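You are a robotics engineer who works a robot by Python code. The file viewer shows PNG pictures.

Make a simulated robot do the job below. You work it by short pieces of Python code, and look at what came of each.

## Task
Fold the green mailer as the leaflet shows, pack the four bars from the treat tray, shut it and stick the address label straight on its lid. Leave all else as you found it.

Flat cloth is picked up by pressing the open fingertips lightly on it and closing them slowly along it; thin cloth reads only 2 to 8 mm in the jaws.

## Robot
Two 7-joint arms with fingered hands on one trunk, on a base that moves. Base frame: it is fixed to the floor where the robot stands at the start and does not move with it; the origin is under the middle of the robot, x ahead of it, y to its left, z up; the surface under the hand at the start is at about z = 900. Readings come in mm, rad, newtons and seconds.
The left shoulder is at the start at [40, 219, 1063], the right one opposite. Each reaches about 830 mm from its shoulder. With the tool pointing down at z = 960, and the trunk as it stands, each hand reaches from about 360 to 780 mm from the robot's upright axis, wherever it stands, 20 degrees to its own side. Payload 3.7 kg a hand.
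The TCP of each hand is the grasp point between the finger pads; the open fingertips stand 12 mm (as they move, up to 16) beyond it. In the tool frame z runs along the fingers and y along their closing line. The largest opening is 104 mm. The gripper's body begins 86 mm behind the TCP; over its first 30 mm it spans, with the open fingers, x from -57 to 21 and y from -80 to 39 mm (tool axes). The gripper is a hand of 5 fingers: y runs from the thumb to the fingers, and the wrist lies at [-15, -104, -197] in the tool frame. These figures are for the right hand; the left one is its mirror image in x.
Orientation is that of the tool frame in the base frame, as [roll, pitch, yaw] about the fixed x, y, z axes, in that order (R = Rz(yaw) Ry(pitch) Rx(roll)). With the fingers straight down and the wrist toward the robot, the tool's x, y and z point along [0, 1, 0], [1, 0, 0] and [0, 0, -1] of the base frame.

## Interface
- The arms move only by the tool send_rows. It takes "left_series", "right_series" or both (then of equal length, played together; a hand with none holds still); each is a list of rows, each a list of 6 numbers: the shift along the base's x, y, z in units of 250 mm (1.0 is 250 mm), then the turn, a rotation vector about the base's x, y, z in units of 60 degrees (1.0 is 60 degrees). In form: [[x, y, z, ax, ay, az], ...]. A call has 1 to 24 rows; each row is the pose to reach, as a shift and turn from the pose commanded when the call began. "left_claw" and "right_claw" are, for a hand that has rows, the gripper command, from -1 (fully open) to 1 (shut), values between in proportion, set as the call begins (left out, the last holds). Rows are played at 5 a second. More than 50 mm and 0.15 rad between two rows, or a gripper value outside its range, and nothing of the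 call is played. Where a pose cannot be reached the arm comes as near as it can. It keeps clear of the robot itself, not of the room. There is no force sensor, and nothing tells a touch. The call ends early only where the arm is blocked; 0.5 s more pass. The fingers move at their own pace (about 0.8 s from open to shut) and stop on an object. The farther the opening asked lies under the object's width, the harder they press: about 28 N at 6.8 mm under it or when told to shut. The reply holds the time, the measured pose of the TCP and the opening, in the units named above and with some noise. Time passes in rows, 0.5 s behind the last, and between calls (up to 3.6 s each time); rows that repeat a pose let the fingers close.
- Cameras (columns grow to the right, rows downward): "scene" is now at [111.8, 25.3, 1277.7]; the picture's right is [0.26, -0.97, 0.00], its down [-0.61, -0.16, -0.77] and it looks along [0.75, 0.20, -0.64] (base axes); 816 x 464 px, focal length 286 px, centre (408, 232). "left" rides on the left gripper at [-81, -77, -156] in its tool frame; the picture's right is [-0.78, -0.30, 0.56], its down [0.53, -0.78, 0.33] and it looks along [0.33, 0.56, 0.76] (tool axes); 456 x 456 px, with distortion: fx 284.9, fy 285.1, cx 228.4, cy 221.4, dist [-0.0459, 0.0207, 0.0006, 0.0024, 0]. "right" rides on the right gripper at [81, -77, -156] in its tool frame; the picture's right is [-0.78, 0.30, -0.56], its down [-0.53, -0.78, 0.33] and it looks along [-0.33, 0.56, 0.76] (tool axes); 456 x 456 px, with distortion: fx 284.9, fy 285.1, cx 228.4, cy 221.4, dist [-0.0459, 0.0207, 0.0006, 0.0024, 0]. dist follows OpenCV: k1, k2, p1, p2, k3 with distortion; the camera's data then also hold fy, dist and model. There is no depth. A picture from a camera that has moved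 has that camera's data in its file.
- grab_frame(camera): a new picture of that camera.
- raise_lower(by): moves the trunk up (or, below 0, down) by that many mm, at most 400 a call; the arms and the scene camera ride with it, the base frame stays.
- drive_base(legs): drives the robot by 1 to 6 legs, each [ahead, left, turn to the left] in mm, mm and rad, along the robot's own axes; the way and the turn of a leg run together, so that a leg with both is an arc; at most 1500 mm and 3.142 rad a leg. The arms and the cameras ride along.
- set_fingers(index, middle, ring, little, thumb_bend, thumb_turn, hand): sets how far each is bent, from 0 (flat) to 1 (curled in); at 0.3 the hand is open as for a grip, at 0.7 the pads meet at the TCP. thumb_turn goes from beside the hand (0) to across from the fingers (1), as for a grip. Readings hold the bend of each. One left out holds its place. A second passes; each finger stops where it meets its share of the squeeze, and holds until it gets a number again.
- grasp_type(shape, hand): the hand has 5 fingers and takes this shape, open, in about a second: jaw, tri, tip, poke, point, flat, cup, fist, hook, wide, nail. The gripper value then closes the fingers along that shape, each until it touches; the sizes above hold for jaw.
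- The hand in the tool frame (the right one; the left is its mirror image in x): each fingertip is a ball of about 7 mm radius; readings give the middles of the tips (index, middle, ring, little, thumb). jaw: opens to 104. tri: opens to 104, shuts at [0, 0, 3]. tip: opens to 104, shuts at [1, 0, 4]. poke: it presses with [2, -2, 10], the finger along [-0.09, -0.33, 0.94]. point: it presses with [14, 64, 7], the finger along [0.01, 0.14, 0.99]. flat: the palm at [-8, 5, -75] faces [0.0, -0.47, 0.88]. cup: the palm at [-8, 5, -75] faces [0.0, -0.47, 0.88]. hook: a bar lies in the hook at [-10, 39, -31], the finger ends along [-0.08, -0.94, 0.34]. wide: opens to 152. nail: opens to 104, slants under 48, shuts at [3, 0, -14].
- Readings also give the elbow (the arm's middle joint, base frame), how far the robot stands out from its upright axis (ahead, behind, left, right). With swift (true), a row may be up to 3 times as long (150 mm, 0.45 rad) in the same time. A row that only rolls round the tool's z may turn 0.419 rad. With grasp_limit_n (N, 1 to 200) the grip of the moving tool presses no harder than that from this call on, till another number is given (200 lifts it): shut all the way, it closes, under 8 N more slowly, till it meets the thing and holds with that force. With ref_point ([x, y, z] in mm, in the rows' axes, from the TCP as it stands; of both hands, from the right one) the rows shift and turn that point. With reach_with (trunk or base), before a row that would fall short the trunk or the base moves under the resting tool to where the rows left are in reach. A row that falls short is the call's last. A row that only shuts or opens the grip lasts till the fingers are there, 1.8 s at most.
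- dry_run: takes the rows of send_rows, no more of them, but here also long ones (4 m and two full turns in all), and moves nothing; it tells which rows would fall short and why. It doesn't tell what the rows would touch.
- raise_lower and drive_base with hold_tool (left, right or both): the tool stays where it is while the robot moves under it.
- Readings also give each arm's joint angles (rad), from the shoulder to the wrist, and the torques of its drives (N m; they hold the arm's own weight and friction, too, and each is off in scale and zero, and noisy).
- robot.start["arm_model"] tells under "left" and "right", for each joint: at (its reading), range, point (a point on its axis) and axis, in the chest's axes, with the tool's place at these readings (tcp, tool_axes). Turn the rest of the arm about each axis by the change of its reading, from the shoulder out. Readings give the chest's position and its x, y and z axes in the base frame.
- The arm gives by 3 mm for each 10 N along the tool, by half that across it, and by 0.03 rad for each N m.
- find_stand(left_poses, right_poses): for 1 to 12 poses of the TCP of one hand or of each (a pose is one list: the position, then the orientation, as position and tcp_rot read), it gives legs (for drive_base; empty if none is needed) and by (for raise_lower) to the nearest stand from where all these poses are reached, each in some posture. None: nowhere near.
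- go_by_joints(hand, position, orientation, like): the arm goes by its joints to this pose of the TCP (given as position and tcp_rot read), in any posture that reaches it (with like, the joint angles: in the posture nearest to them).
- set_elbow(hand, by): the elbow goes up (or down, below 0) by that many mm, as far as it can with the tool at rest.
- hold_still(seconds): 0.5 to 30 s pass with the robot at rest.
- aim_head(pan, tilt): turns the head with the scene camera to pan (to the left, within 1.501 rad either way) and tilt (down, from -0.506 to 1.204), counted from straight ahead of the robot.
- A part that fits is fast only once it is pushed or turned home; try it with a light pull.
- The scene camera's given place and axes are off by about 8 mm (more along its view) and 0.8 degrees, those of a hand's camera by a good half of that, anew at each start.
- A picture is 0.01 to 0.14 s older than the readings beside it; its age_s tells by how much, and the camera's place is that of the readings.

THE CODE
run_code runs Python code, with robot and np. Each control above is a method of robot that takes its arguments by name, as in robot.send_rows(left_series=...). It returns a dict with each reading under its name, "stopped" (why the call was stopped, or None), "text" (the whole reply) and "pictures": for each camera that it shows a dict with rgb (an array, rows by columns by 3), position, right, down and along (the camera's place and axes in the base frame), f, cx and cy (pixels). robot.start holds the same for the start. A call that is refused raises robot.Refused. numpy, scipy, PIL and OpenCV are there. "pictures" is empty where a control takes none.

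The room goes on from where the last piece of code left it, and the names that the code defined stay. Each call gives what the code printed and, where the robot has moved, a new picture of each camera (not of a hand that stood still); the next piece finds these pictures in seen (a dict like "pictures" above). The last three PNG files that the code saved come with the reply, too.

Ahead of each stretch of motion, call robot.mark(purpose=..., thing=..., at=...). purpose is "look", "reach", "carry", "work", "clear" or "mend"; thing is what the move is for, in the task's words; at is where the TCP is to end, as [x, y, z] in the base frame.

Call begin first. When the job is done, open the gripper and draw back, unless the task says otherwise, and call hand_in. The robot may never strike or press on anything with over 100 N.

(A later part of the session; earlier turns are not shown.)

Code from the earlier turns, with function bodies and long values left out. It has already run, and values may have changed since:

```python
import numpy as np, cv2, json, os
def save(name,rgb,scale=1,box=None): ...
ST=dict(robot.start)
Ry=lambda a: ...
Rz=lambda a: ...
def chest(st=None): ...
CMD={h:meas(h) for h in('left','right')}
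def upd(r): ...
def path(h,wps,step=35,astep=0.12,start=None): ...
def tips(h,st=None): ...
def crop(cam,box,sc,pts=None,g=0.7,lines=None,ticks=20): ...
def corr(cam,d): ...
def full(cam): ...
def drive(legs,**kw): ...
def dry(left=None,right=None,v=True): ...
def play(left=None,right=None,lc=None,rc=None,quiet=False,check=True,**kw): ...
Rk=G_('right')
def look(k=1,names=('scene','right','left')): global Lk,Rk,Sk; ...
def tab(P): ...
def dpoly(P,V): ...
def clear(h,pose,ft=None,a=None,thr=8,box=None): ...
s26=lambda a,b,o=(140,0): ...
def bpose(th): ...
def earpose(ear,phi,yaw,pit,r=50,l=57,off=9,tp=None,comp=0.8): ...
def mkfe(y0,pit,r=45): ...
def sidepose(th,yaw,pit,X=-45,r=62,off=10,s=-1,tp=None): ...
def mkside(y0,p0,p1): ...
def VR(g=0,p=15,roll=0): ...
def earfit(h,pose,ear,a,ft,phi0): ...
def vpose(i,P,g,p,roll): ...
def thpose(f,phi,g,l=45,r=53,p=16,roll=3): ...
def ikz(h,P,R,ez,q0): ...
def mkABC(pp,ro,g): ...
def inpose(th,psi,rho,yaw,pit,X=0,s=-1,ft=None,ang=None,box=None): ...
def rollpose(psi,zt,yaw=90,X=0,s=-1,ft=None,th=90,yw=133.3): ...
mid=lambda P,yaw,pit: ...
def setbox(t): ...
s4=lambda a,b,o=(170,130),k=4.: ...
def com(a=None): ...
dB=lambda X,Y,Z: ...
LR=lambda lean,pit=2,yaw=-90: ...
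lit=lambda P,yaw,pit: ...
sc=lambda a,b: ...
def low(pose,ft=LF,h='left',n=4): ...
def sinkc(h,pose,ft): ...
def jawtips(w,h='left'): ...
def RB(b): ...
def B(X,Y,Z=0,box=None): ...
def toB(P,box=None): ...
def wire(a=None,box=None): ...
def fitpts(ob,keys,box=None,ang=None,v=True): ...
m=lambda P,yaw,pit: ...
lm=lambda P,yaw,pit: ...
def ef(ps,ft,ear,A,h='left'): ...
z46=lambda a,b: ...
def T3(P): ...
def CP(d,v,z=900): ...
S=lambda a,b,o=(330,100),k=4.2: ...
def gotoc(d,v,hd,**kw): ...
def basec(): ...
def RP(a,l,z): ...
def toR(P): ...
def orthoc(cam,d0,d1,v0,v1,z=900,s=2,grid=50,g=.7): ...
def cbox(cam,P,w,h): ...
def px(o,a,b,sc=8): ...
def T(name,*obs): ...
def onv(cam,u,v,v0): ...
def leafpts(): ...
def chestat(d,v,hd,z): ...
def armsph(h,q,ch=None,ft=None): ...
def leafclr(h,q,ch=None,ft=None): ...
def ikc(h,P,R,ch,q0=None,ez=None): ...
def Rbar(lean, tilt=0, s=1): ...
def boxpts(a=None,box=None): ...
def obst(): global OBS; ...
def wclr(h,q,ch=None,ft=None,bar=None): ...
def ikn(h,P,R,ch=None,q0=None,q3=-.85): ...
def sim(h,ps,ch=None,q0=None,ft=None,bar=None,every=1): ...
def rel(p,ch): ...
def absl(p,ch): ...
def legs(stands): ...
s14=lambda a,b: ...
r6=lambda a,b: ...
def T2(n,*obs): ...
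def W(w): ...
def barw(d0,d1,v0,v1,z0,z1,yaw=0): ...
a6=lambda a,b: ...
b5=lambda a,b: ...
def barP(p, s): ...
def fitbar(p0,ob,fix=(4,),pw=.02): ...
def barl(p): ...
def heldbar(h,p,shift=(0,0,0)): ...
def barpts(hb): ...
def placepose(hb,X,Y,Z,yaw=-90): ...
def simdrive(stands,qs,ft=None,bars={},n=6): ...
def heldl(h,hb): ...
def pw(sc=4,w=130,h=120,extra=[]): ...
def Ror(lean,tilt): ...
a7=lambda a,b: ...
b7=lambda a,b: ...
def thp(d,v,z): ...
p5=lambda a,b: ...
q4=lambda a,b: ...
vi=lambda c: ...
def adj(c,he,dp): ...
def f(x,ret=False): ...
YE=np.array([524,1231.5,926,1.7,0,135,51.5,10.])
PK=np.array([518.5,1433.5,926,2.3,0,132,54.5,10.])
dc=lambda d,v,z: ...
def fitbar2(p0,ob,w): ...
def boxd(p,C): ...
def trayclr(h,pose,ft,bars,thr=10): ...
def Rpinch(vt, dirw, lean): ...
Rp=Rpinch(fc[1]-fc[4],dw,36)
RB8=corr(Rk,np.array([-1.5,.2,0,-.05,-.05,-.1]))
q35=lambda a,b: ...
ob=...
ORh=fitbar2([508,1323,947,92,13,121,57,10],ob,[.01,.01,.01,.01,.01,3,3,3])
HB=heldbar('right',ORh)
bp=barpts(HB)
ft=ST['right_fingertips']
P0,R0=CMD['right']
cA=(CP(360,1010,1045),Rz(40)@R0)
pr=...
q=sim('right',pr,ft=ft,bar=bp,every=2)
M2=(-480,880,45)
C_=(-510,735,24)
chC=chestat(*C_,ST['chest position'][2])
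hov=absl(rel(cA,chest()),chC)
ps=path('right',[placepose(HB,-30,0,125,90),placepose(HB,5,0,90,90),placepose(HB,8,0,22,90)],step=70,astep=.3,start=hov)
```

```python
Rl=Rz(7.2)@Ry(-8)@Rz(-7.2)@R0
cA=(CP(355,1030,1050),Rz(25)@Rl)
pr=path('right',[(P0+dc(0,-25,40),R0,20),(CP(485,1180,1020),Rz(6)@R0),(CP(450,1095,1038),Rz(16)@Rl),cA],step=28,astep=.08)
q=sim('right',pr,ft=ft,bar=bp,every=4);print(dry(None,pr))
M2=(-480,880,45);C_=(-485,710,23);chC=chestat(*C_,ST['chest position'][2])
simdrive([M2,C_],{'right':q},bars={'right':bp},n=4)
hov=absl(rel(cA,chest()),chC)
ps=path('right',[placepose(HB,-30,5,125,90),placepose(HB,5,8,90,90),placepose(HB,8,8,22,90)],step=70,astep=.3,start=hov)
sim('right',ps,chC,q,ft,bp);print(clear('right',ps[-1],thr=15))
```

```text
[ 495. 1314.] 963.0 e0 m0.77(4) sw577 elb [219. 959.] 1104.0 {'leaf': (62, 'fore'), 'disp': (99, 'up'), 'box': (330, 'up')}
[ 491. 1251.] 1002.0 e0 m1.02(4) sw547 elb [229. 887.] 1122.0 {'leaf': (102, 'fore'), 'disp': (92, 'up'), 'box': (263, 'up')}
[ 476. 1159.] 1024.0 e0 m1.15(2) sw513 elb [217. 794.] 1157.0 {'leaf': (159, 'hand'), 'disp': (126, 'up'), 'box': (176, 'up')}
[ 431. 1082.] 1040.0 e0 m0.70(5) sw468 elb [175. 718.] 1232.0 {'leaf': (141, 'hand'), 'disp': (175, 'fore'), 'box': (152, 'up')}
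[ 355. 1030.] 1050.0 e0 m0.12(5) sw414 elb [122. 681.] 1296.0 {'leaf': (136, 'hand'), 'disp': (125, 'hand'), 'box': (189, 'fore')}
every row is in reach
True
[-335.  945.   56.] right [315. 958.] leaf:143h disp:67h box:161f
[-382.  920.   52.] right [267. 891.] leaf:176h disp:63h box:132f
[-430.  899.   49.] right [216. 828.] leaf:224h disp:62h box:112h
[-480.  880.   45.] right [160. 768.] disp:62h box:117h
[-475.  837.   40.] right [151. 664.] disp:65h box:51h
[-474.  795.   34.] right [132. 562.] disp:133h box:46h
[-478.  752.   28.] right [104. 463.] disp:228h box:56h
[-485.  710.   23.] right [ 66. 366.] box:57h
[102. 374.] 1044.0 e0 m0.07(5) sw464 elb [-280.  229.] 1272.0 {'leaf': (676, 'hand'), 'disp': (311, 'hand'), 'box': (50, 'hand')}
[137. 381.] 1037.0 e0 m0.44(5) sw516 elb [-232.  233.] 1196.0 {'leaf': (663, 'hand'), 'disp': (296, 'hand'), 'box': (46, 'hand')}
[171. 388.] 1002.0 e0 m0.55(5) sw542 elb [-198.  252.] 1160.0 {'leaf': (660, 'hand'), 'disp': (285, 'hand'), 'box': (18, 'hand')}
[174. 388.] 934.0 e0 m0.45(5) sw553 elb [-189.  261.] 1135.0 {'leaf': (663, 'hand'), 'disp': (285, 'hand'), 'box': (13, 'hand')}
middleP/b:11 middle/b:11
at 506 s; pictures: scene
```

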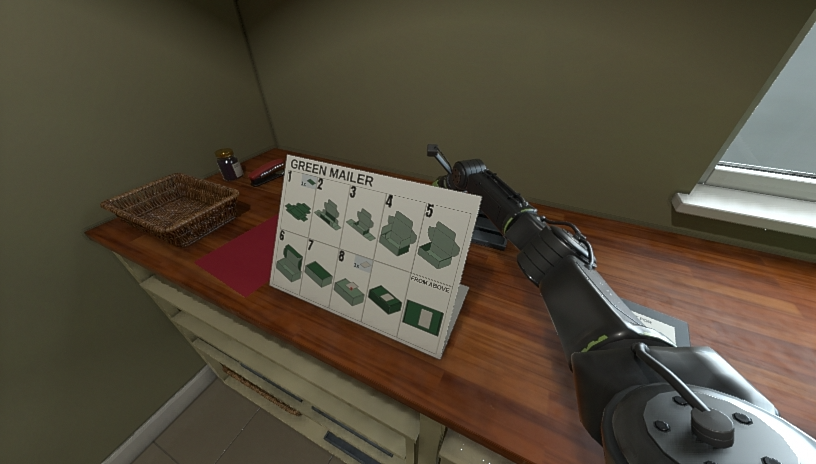

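```python
cA=(CP(385,1075,1036),Rz(28)@Rl)
pr=path('right',[(P0+dc(0,-25,40),R0,20),(CP(480,1180,1018),Rz(8)@R0),cA],step=28,astep=.08)
q=sim('right',pr,ft=ft,bar=bp,every=3);print(dry(None,pr))
M2=(-500,830,44);C_=(-520,680,22);chC=chestat(*C_,ST['chest position'][2])
simdrive([M2,C_],{'right':q},bars={'right':bp},n=5)
hov=absl(rel(cA,chest()),chC)
ps=path('right',[placepose(HB,-30,5,125,90),placepose(HB,5,8,90,90),placepose(HB,8,8,22,90)],step=70,astep=.3,start=hov)
sim('right',ps,chC,q,ft,bp);print(clear('right',ps[-1],thr=15))
```

```text
[ 495. 1314.] 963.0 e0 m0.77(4) sw577 elb [219. 959.] 1104.0 {'leaf': (62, 'fore'), 'disp': (99, 'up'), 'box': (330, 'up')}
[ 492. 1274.] 996.0 e0 m0.95(4) sw556 elb [228. 912.] 1117.0 {'leaf': (86, 'fore'), 'disp': (92, 'up'), 'box': (287, 'up')}
[ 483. 1204.] 1012.0 e0 m1.13(4) sw532 elb [227. 840.] 1136.0 {'leaf': (135, 'fore'), 'disp': (106, 'up'), 'box': (217, 'up')}
[ 448. 1145.] 1024.0 e0 m1.06(2) sw497 elb [208. 770.] 1172.0 {'leaf': (138, 'hand'), 'disp': (142, 'up'), 'box': (158, 'up')}
[ 401. 1092.] 1033.0 e0 m0.58(5) sw461 elb [176. 719.] 1233.0 {'leaf': (124, 'hand'), 'disp': (169, 'fore'), 'box': (153, 'up')}
[ 385. 1075.] 1036.0 e0 m0.29(5) sw451 elb [163. 711.] 1260.0 {'leaf': (130, 'hand'), 'disp': (163, 'hand'), 'box': (171, 'up')}
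every row is in reach
True
[-328.  940.   57.] right [ 354. 1001.] leaf:146h disp:98h box:152f
[-369.  909.   53.] right [315. 933.] leaf:165h disp:51h box:128f
[-411.  880.   50.] right [273. 867.] leaf:204h disp:48h box:101f
[-455.  854.   47.] right [228. 803.] disp:48h box:79h
[-500.  830.   44.] right [179. 742.] disp:48h box:82h
[-499.  799.   40.] right [171. 659.] disp:52h box:27h
[-501.  769.   35.] right [156. 578.] disp:110h box:17h
[-505.  739.   31.] right [136. 498.] disp:187h box:42h
[-511.  709.   26.] right [109. 420.] box:42h
[-520.  680.   22.] right [ 76. 344.] box:42h
[107. 363.] 1037.0 e0 m0.53(5) sw490 elb [-283.  196.] 1204.0 {'leaf': (687, 'hand'), 'disp': (320, 'hand'), 'box': (43, 'hand')}
[137. 381.] 1037.0 e0 m0.69(5) sw531 elb [-232.  222.] 1161.0 {'leaf': (663, 'hand'), 'disp': (296, 'hand'), 'box': (46, 'hand')}
[171. 388.] 1002.0 e0 m0.76(5) sw560 elb [-198.  251.] 1137.0 {'leaf': (660, 'hand'), 'disp': (285, 'hand'), 'box': (18, 'hand')}
[174. 388.] 934.0 e0 m0.67(5) sw571 elb [-192.  262.] 1112.0 {'leaf': (663, 'hand'), 'disp': (285, 'hand'), 'box': (13, 'hand')}
middleP/b:11 middle/b:11
at 506 s; pictures: scene
```

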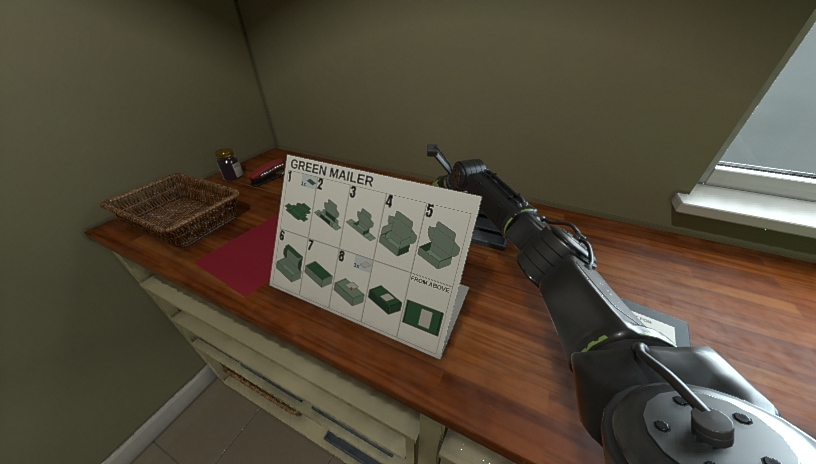

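```python
cA=(CP(380,1078,1038),Rz(26)@Rl)
pr=path('right',[(P0+dc(0,-25,40),R0,20),(CP(480,1180,1018),Rz(8)@R0),cA],step=25,astep=.07)
play(right=pr);print(ST['right_fingertips'],ST['right_bend'])
M2=(-535,825,43);C_=(-520,690,24)
simdrive([M2,C_],{'right':ST['right_joint angles']},bars={'right':bp},n=5)
look(2,('right',));save('a.png',crop(Rk,full(Rk),2.2,lines=heldl('right',HB)))
```

```text
right p [ 615.8  636.2 1037.1] err [ 0.9 -2.4 -0.9] rerr [ 0.2  0.  -0. ] w 67.5 q [0.73, 1.88, -1.0, 1.65, 2.41, -0.51, 0.05] elb [440.7, 239.6, 1248.9]
t 510.0 stopped None chest [-39.1, 450.7, 1182.4]
[[6.8, 60.3, 1.8], [-10.7, 48.3, 3.4], [-25.2, -9.2, -61.7], [-36.0, -9.6, -67.5], [-1.6, -20.4, 4.4]] [0.28, 0.39, 1.0, 1.0, 0.44, 1.0]
[-335.  938.   56.] right [ 345. 1000.] leaf:141h disp:91h box:147f
[-382.  905.   53.] right [300. 927.] leaf:161h disp:49h box:128f
[-432.  876.   50.] right [251. 858.] leaf:205h disp:49h box:106f
[-482.  849.   46.] right [198. 792.] disp:49h box:98h
[-535.  825.   43.] right [141. 728.] disp:49h box:95h
[-528.  798.   39.] right [139. 657.] disp:54h box:59h
[-524.  772.   35.] right [133. 586.] disp:104h box:40h
[-521.  745.   32.] right [123. 516.] disp:171h box:43h
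[-519.  717.   28.] right [107. 447.] disp:240h box:43h
[-520.  690.   24.] right [ 87. 378.] box:43h
at 510 s; pictures: scene, right, a.png
```

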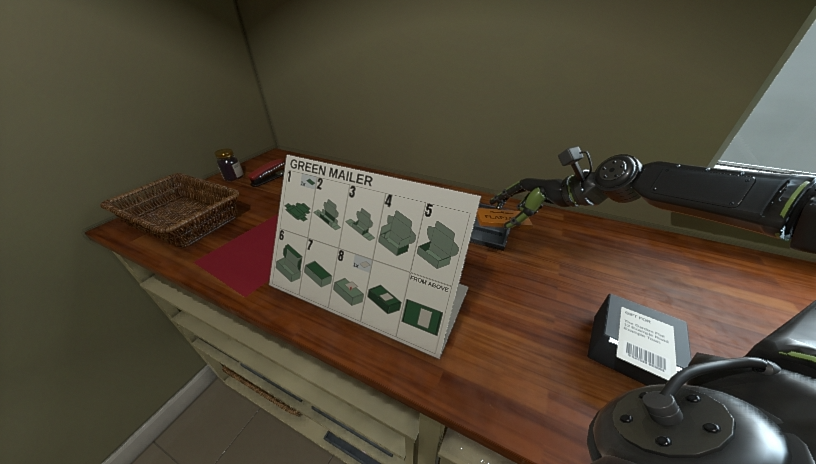

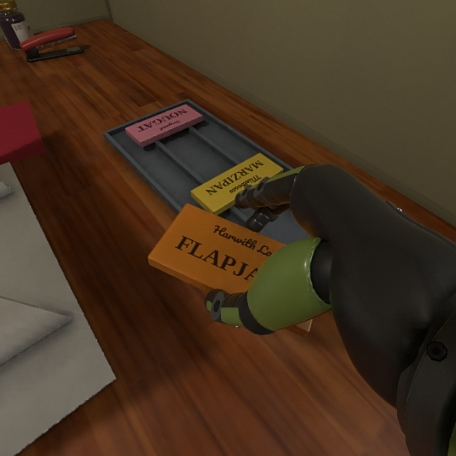

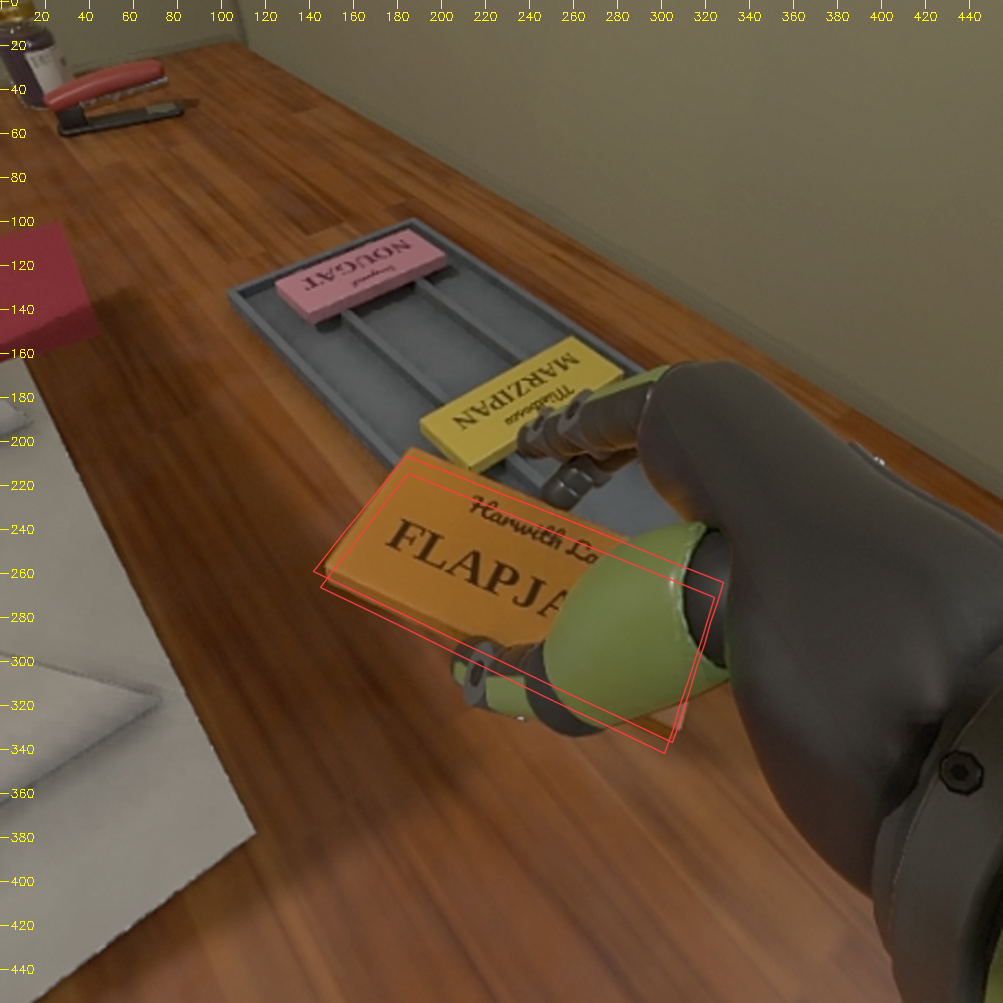

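```python
drive(legs([M2,C_]));print(basec(),ST['right_fingertips']);look(2)
BLb=[[B(12+x*29,y*70,z) for x,y in((-1,-1),(1,-1),(1,1),(-1,1),(-1,-1))] for z in(10,)]
bx=pw(extra=heldl('right',HB)+BLb)
ps=path('right',[placepose(HB,-30,5,125,90),(*placepose(HB,5,6,90,90),25),(*placepose(HB,11,6,40,90),18),(*placepose(HB,12,6,22,90),7)],astep=.08,step=28)
sim('right',ps,ft=ft,bar=bp,every=3);print(dry(None,ps));print(clear('right',ps[-1],thr=15))
```

```text
base [-234.3, 135.3, 0.56] None
[-525.6  685.1   24.9] [[6.8, 60.3, 1.8], [-10.7, 48.3, 3.4], [-25.2, -9.2, -61.7], [-36.0, -9.6, -67.5], [-2.7, -20.5, 4.0]]
(359, 84, 619, 324)
[100. 385.] 1036.0 e0 m0.38(5) sw467 elb [-291.  211.] 1240.0 {'leaf': (664, 'hand'), 'disp': (300, 'hand'), 'box': (42, 'hand')}
[137. 381.] 1037.0 e0 m0.60(5) sw536 elb [-233.  234.] 1170.0 {'leaf': (663, 'hand'), 'disp': (296, 'hand'), 'box': (46, 'hand')}
[174. 386.] 985.0 e0 m0.66(5) sw567 elb [-194.  266.] 1136.0 {'leaf': (662, 'hand'), 'disp': (286, 'hand'), 'box': (15, 'hand')}
[178. 387.] 946.0 e0 m0.62(5) sw576 elb [-187.  275.] 1121.0 {'leaf': (665, 'hand'), 'disp': (286, 'hand'), 'box': (9, 'hand')}
[179. 387.] 934.0 e0 m0.60(5) sw578 elb [-185.  279.] 1116.0 {'leaf': (665, 'hand'), 'disp': (286, 'hand'), 'box': (9, 'hand')}
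every row is in reach
True
middleP/b:7 middle/b:7
at 514 s; pictures: scene, right, left, a.png, b.png, c.png
```

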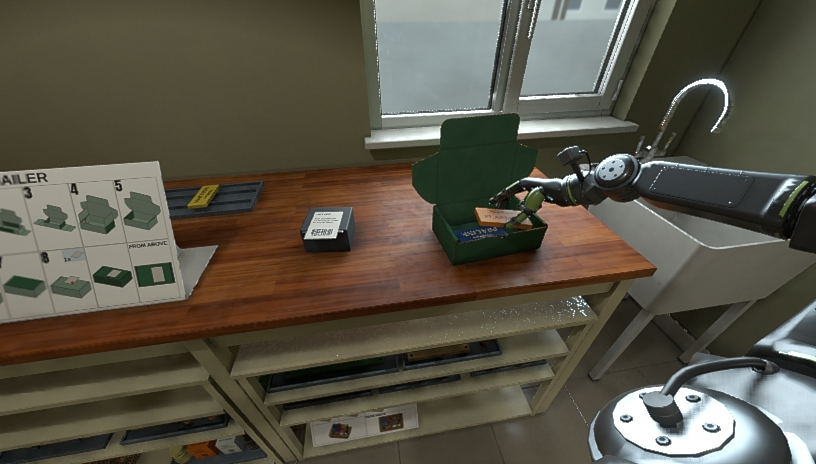

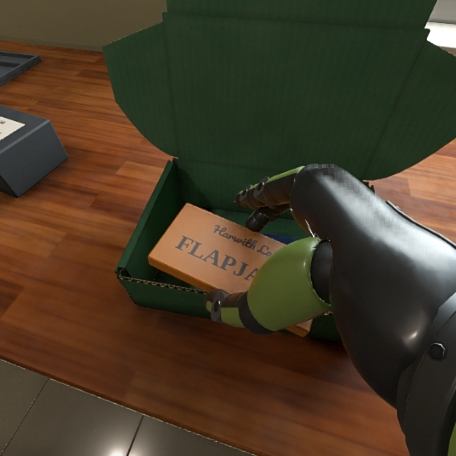

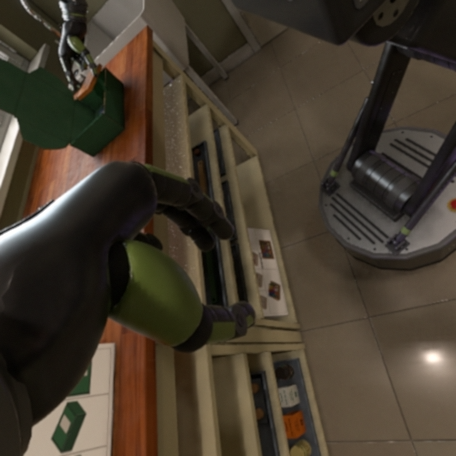

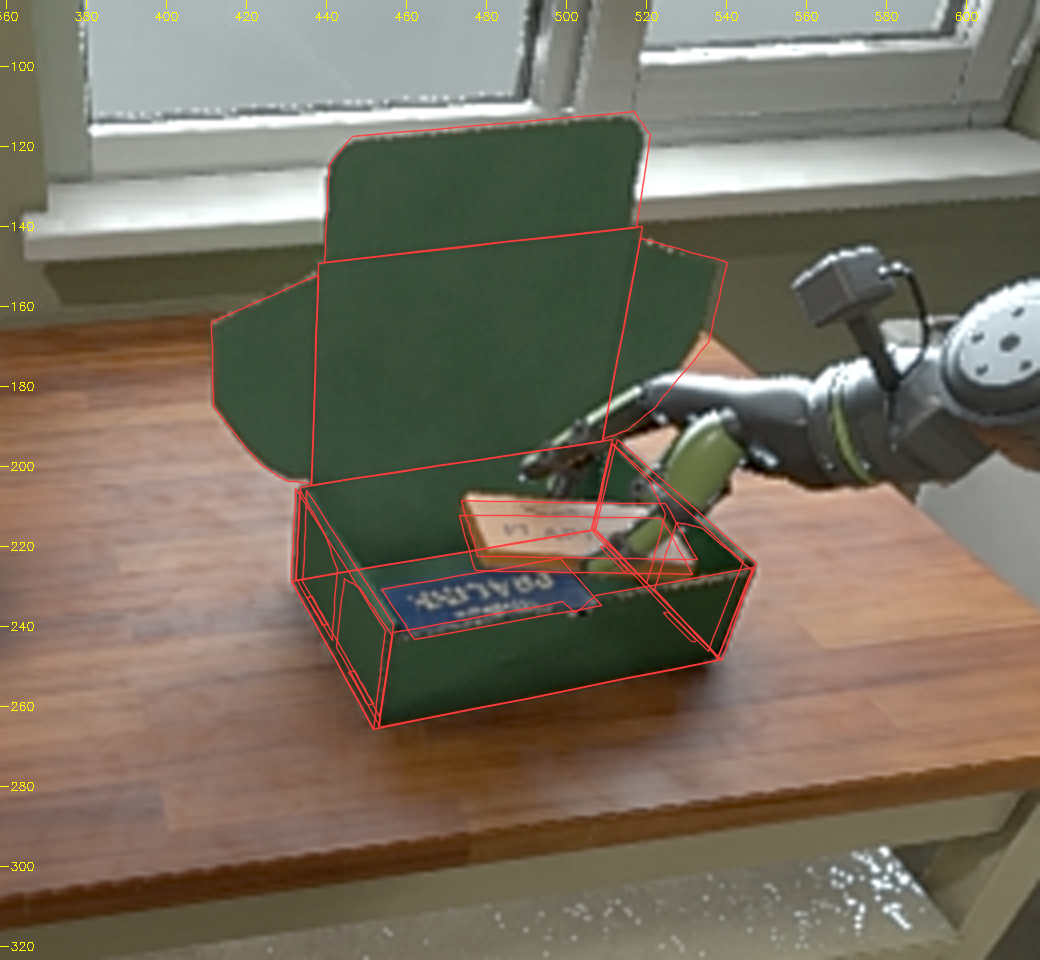

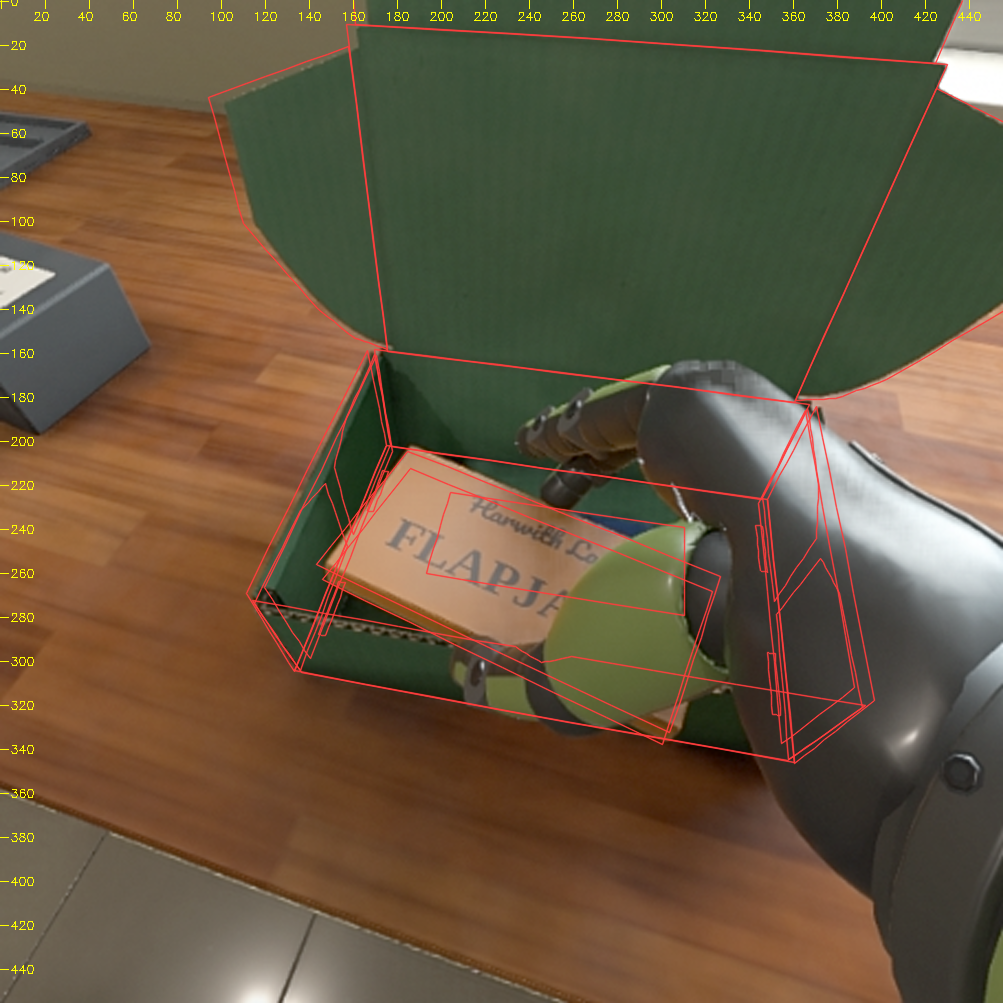

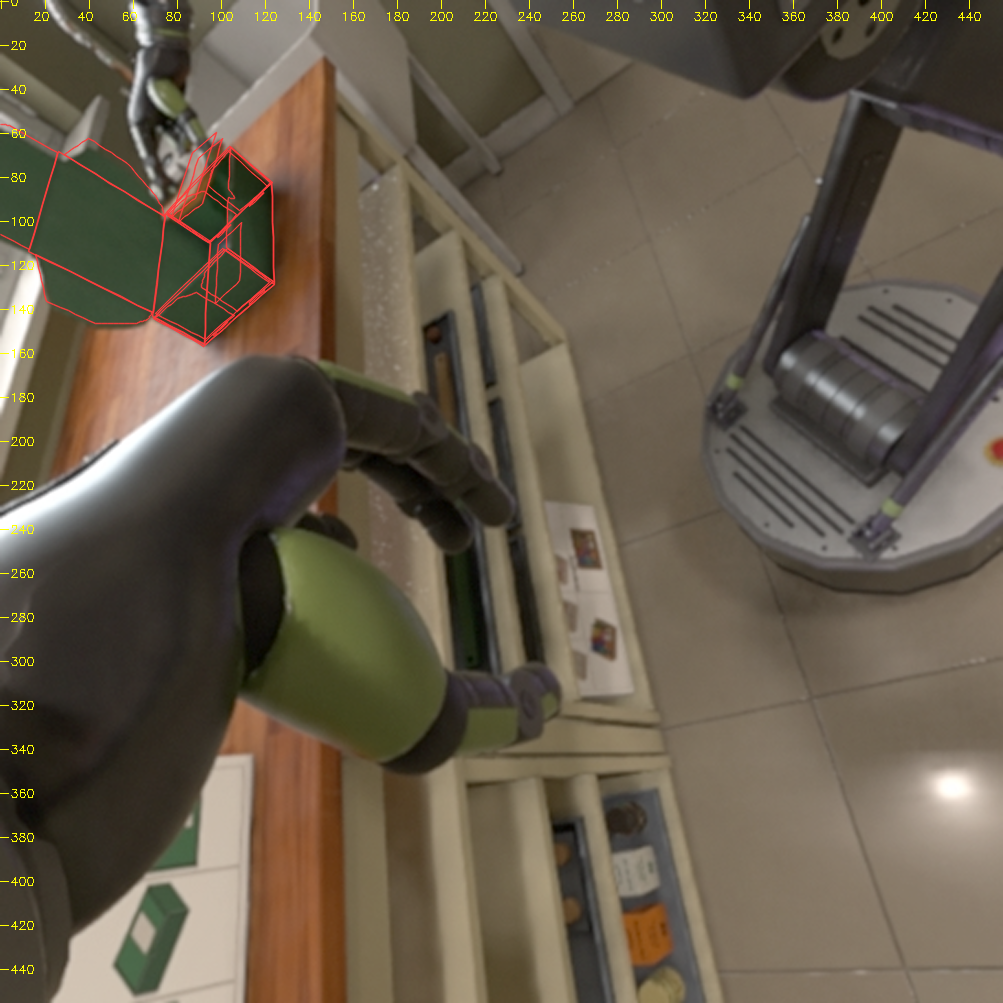

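```python
ps=path('right',[placepose(HB,-30,5,125,90),(*placepose(HB,4,6,90,90),25),(*placepose(HB,9,5,36,90),18),(*placepose(HB,10,5,17,90),7)],astep=.08,step=28)
robot.mark(purpose='carry',thing='orange bar',at=[float(x) for x in ps[-1][0]])
play(right=ps);print(toB(tips('right')).round(1))
look(1,('right',));save('b.png',crop(Rk,full(Rk),2.2,lines=wire()+heldl('right',HB)+BLb))
```

```text
right p [500.6 -73.4 931.4] err [0.7 0.4 2.7] rerr [ 0.  -0.  -0.1] w 67.4 q [0.79, 1.23, -0.73, 0.8, 2.21, -1.05, -0.44] elb [146.5, -226.9, 1110.6]
t 516.6 stopped None chest [-234.3, 141.0, 1182.4]
[[ 56.   21.5  35.6]
 [ 46.9   6.7  23.3]
 [ -4.8 -51.9  63.9]
 [ -3.2 -63.9  62.3]
 [-23.    2.8  23.9]]
at 517 s; pictures: scene, right, b.png
```

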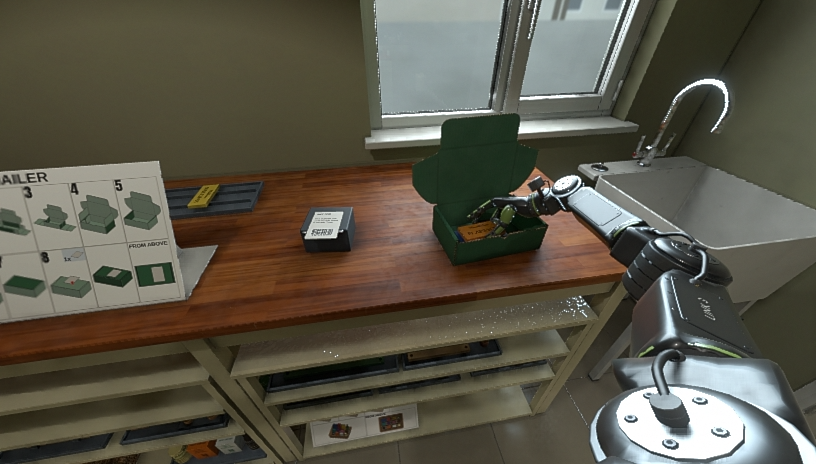

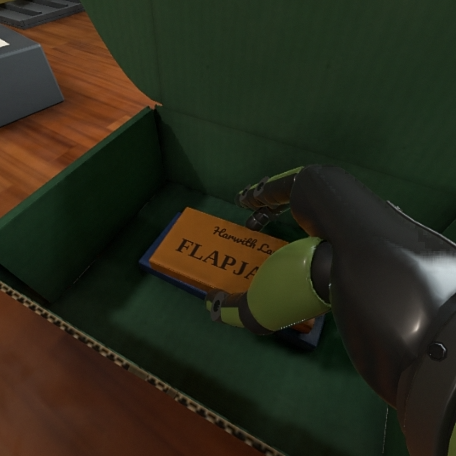

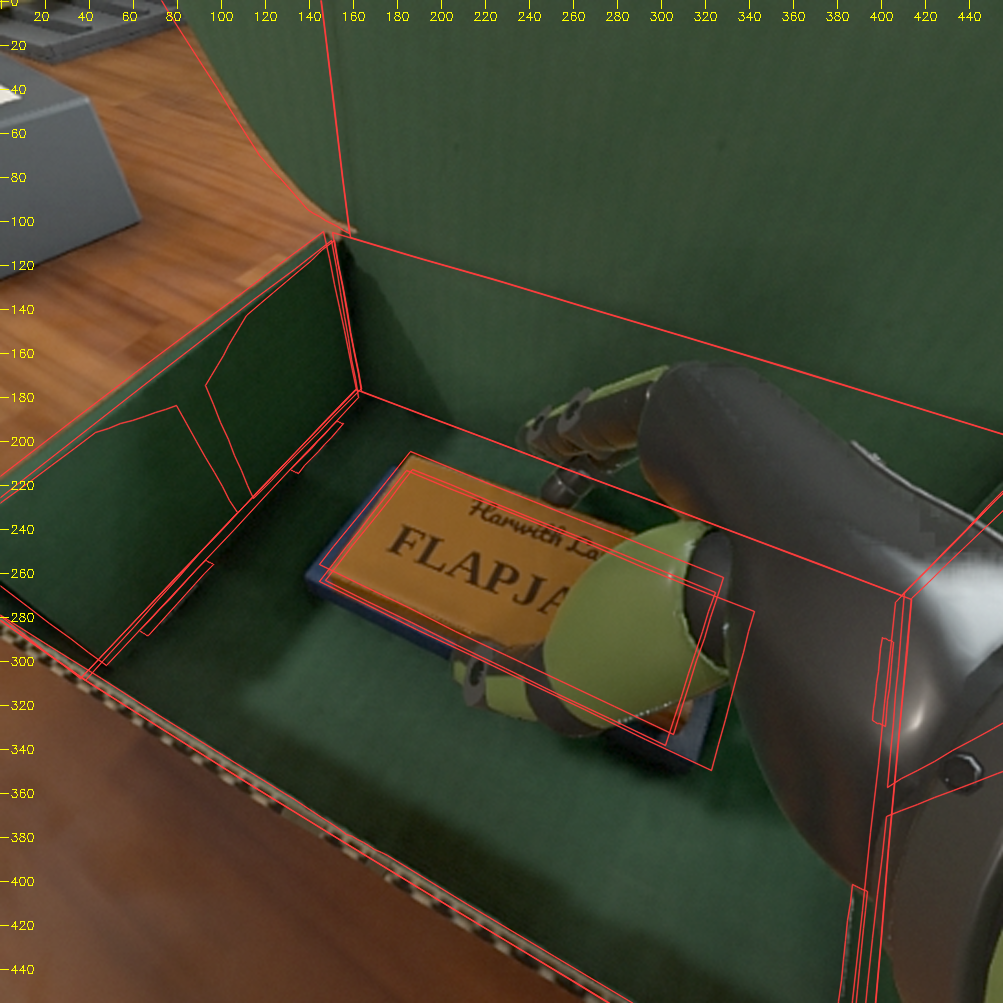

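```python
A3=(-300,975,66);chA3=chestat(*A3,ST['chest position'][2])
cA=(CP(335,1010,1045),Rz(-22)@Rbar(15));hov=absl(rel(cA,chA3),chest());print(toB(hov[0]))
P0,R0=CMD['right']
pr=path('right',[(P0+dB(1,0,14),R0,7),(P0+dB(-3,0,50),R0,20),(P0+dB(-25,0,100),R0),hov],astep=.13)
q=sim('right',pr,every=2,ft=jawtips(80,'right'));print(dry(None,pr))
M3=(-480,875,47)
simdrive([M3,A3],{'right':q},n=4)
Ry_=Rz(1.7)@Rbar(20);Py=CP(514,1231.5,926.5)
ap=path('right',[(CP(460,1110,1020),Rz(-8)@Ry_),(Py+[0,0,45],Ry_),(Py,Ry_)],start=cA,step=45)
sim('right',ap,chA3,q);
```

```text
[-212.   -59.5  142.5]
[177. 386.] 933.0 e0 m0.60(5) sw578 elb [-187.  278.] 1116.0 {'leaf': (706, 'hand'), 'disp': (326, 'hand'), 'box': (14, 'hand')}
[178. 386.] 943.0 e0 m0.61(5) sw577 elb [-187.  277.] 1120.0 {'leaf': (705, 'hand'), 'disp': (326, 'hand'), 'box': (13, 'hand')}
[174. 385.] 979.0 e0 m0.65(5) sw569 elb [-194.  268.] 1135.0 {'leaf': (703, 'hand'), 'disp': (327, 'hand'), 'box': (19, 'hand')}
[152. 383.] 1029.0 e0 m0.65(5) sw548 elb [-217.  246.] 1160.0 {'leaf': (702, 'hand'), 'disp': (333, 'hand'), 'box': (34, 'hand')}
[102. 359.] 1033.0 e0 m0.68(5) sw495 elb [-273.  216.] 1208.0 {'leaf': (723, 'hand'), 'disp': (356, 'hand'), 'box': (55, 'hand')}
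[ 51. 335.] 1038.0 e0 m0.60(2) sw439 elb [-326.  211.] 1273.0 {'leaf': (748, 'hand'), 'disp': (384, 'hand'), 'box': (43, 'hand')}
[  1. 311.] 1042.0 e0 m0.32(2) sw380 elb [-373.  233.] 1342.0 {'leaf': (756, 'up'), 'disp': (418, 'hand'), 'box': (71, 'hand')}
[-24. 299.] 1044.0 e0 m0.18(2) sw350 elb [-390.  257.] 1379.0 {'leaf': (756, 'up'), 'disp': (437, 'hand'), 'box': (93, 'hand')}
every row is in reach
True
[-507.  731.   30.] right [ 30. 390.] box:55h
[-494.  778.   36.] right [ 74. 490.] disp:215h box:57h
[-485.  826.   41.] right [108. 594.] disp:113h box:93h
[-480.  875.   47.] right [132. 701.] disp:60h box:142h
[-432.  894.   52.] right [192. 772.] disp:59h box:180h
[-386.  918.   56.] right [246. 847.] leaf:212h disp:60h box:214h
[-342.  944.   61.] right [294. 927.] leaf:148h disp:66h
[-300.  975.   66.] right [ 335. 1010.] leaf:106h disp:127h
[ 366. 1035.] 1039.0 e0 m0.30(2) sw382 elb [119. 751.] 1360.0 {'leaf': (92, 'hand'), 'disp': (131, 'hand'), 'box': (282, 'fore')}
[ 397. 1060.] 1032.0 e0 m0.44(2) sw416 elb [150. 761.] 1328.0 {'leaf': (76, 'hand'), 'disp': (163, 'hand'), 'box': (253, 'up')}
[ 429. 1085.] 1026.0 e0 m0.68(2) sw451 elb [182. 762.] 1259.0 {'leaf': (73, 'hand'), 'disp': (199, 'hand'), 'box': (199, 'up')}
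[ 460. 1110.] 1020.0 e0 m0.89(2) sw488 elb [205. 789.] 1204.0 {'leaf': (83, 'hand'), 'disp': (168, 'up'), 'box': (188, 'up')}
[ 473. 1140.] 1008.0 e0 m1.04(2) sw510 elb [219. 821.] 1176.0 {'leaf': (85, 'hand'), 'disp': (145, 'up'), 'box': (206, 'up')}
[ 487. 1171.] 996.0 e0 m1.02(6) sw533 elb [227. 858.] 1155.0 {'leaf': (96, 'hand'), 'disp': (125, 'up'), 'box': (237, 'up')}
[ 501. 1201.] 984.0 e0 m0.94(4) sw558 elb [231. 900.] 1141.0 {'leaf': (108, 'fore'), 'disp': (112, 'up'), 'box': (277, 'up')}
[ 514. 1232.] 972.0 e0 m0.70(4) sw584 elb [230. 950.] 1136.0 {'leaf': (81, 'fore'), 'disp': (122, 'up'), 'box': (325, 'up')}
[ 514. 1232.] 926.0 e0 m0.66(4) sw587 elb [227. 952.] 1119.0 {'leaf': (86, 'fore'), 'disp': (108, 'up'), 'box': (327, 'up')}
at 517 s; pictures: scene
```

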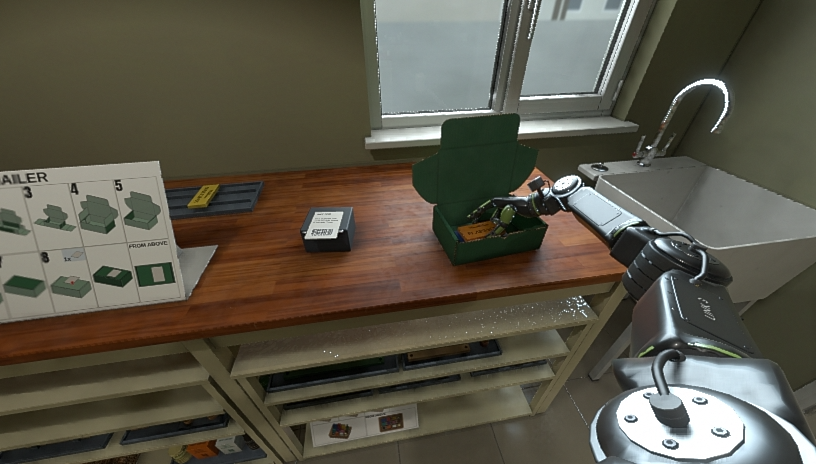

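```python
A3=(-298,1000,60);chA3=chestat(*A3,ST['chest position'][2])
cA=(CP(375,1050,1038),Rz(-18)@Rbar(10));hov=absl(rel(cA,chA3),chest());print(toB(hov[0]))
pr=path('right',[(P0+dB(1,0,14),R0,7),(P0+dB(-3,0,50),R0,20),(P0+dB(-25,0,100),R0),hov],astep=.13)
q=sim('right',pr,every=3,ft=jawtips(80,'right'));print(dry(None,pr))
M3=(-510,870,44)
simdrive([M3,A3],{'right':q},n=4)
ap=path('right',[(CP(470,1130,1012),Rz(-6)@Ry_),(Py+[0,0,45],Ry_),(Py,Ry_)],start=cA,step=45)
sim('right',ap,chA3,q);
```

```text
[-129.8  -23.2  135.4]
[177. 386.] 933.0 e0 m0.60(5) sw578 elb [-187.  278.] 1116.0 {'leaf': (706, 'hand'), 'disp': (326, 'hand'), 'box': (14, 'hand')}
[176. 385.] 961.0 e0 m0.63(5) sw573 elb [-190.  272.] 1128.0 {'leaf': (704, 'hand'), 'disp': (327, 'hand'), 'box': (16, 'hand')}
[152. 383.] 1029.0 e0 m0.65(5) sw548 elb [-217.  246.] 1160.0 {'leaf': (702, 'hand'), 'disp': (333, 'hand'), 'box': (34, 'hand')}
[110. 366.] 1032.0 e0 m0.80(5) sw499 elb [-259.  221.] 1195.0 {'leaf': (712, 'hand'), 'disp': (344, 'hand'), 'box': (48, 'hand')}
[ 68. 349.] 1036.0 e0 m0.73(2) sw439 elb [-305.  208.] 1238.0 {'leaf': (725, 'hand'), 'disp': (361, 'hand'), 'box': (43, 'hand')}
[ 54. 344.] 1037.0 e0 m0.65(2) sw417 elb [-320.  208.] 1257.0 {'leaf': (728, 'hand'), 'disp': (368, 'hand'), 'box': (43, 'hand')}
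every row is in reach
True
[-516.  731.   30.] right [ 90. 434.] box:48h
[-510.  777.   34.] right [119. 532.] disp:163h box:48h
[-508.  823.   39.] right [139. 631.] disp:76h box:83h
[-510.  870.   44.] right [151. 733.] disp:53h box:155h
[-454.  897.   48.] right [215. 806.] leaf:248h disp:53h box:176h
[-399.  928.   52.] right [274. 883.] leaf:187h disp:52h box:186f
[-348.  962.   56.] right [327. 965.] leaf:139h disp:85h box:187f
[-298. 1000.   60.] right [ 375. 1050.] leaf:82h disp:170h box:182u
[ 407. 1077.] 1029.0 e0 m0.82(2) sw446 elb [175. 748.] 1219.0 {'leaf': (70, 'hand'), 'disp': (180, 'hand'), 'box': (168, 'up')}
[ 438. 1103.] 1021.0 e0 m0.98(2) sw476 elb [196. 779.] 1186.0 {'leaf': (71, 'hand'), 'disp': (154, 'up'), 'box': (175, 'up')}
[ 470. 1130.] 1012.0 e0 m1.00(6) sw508 elb [211. 817.] 1162.0 {'leaf': (86, 'hand'), 'disp': (132, 'up'), 'box': (200, 'up')}
[ 485. 1164.] 998.0 e0 m0.97(6) sw533 elb [221. 858.] 1145.0 {'leaf': (94, 'hand'), 'disp': (115, 'up'), 'box': (236, 'up')}
[ 499. 1198.] 985.0 e0 m0.92(4) sw560 elb [226. 903.] 1134.0 {'leaf': (106, 'fore'), 'disp': (106, 'up'), 'box': (280, 'up')}
[ 514. 1232.] 972.0 e0 m0.65(4) sw588 elb [224. 959.] 1133.0 {'leaf': (75, 'fore'), 'disp': (124, 'up'), 'box': (334, 'up')}
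[ 514. 1232.] 926.0 e0 m0.61(4) sw591 elb [221. 961.] 1116.0 {'leaf': (79, 'fore'), 'disp': (110, 'up'), 'box': (336, 'up')}
at 517 s; pictures: scene
```

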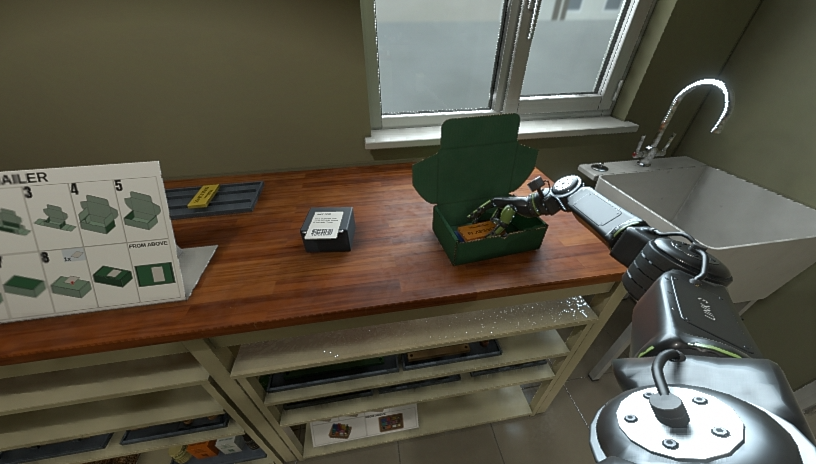

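```python
robot.mark(purpose='clear',thing='orange bar',at=[float(x) for x in hov[0]])
upd(robot.set_fingers(middle=0.365,thumb_bend=0.38,thumb_turn=1.0,hand='right'));print(ST['right_fingertips'],ST['right_bend'])
play(right=pr[:4],quiet=True);print(ST['right_fingertips'])
play(right=pr[4:],rc=W(73))
look(1);pw(extra=BLb)
simdrive([M3,A3],{'right':ST['right_joint angles']},n=4)
```

```text
[[6.8, 60.3, 1.8], [-11.0, 51.9, 2.8], [-25.2, -9.2, -61.7], [-36.0, -9.6, -67.5], [-0.7, -49.4, 4.2]] [0.28, 0.36, 1.0, 1.0, 0.37, 0.98]
[[6.8, 60.3, 1.8], [-11.0, 50.9, 3.0], [-25.2, -9.2, -61.7], [-36.0, -9.6, -67.5], [0.3, -49.9, 2.4]]
right p [ 380.3 -129.1 1038.7] err [-2.9  1.8  1.3] rerr [-0.2  0.1  0.3] w 75.5 q [0.8, 1.91, -0.86, 1.78, 1.82, -0.83, -0.34] elb [24.4, -311.1, 1254.6]
t 521.4 stopped None chest [-235.6, 138.6, 1181.8]
(359, 84, 619, 324)
[-516.  731.   30.] right [ 88. 435.] box:51h
[-510.  777.   34.] right [117. 532.] disp:174h box:46h
[-508.  823.   39.] right [137. 631.] disp:83h box:84h
[-510.  870.   44.] right [149. 732.] disp:51h box:157h
[-454.  897.   48.] right [213. 806.] disp:51h box:177h
[-399.  928.   52.] right [272. 883.] leaf:186h disp:53h box:186f
[-348.  962.   56.] right [325. 964.] leaf:138h disp:69h box:186f
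[-298. 1000.   60.] right [ 373. 1049.] leaf:83h disp:147h box:181u
at 521 s; pictures: scene, right, a.png, b.png, c.png
```

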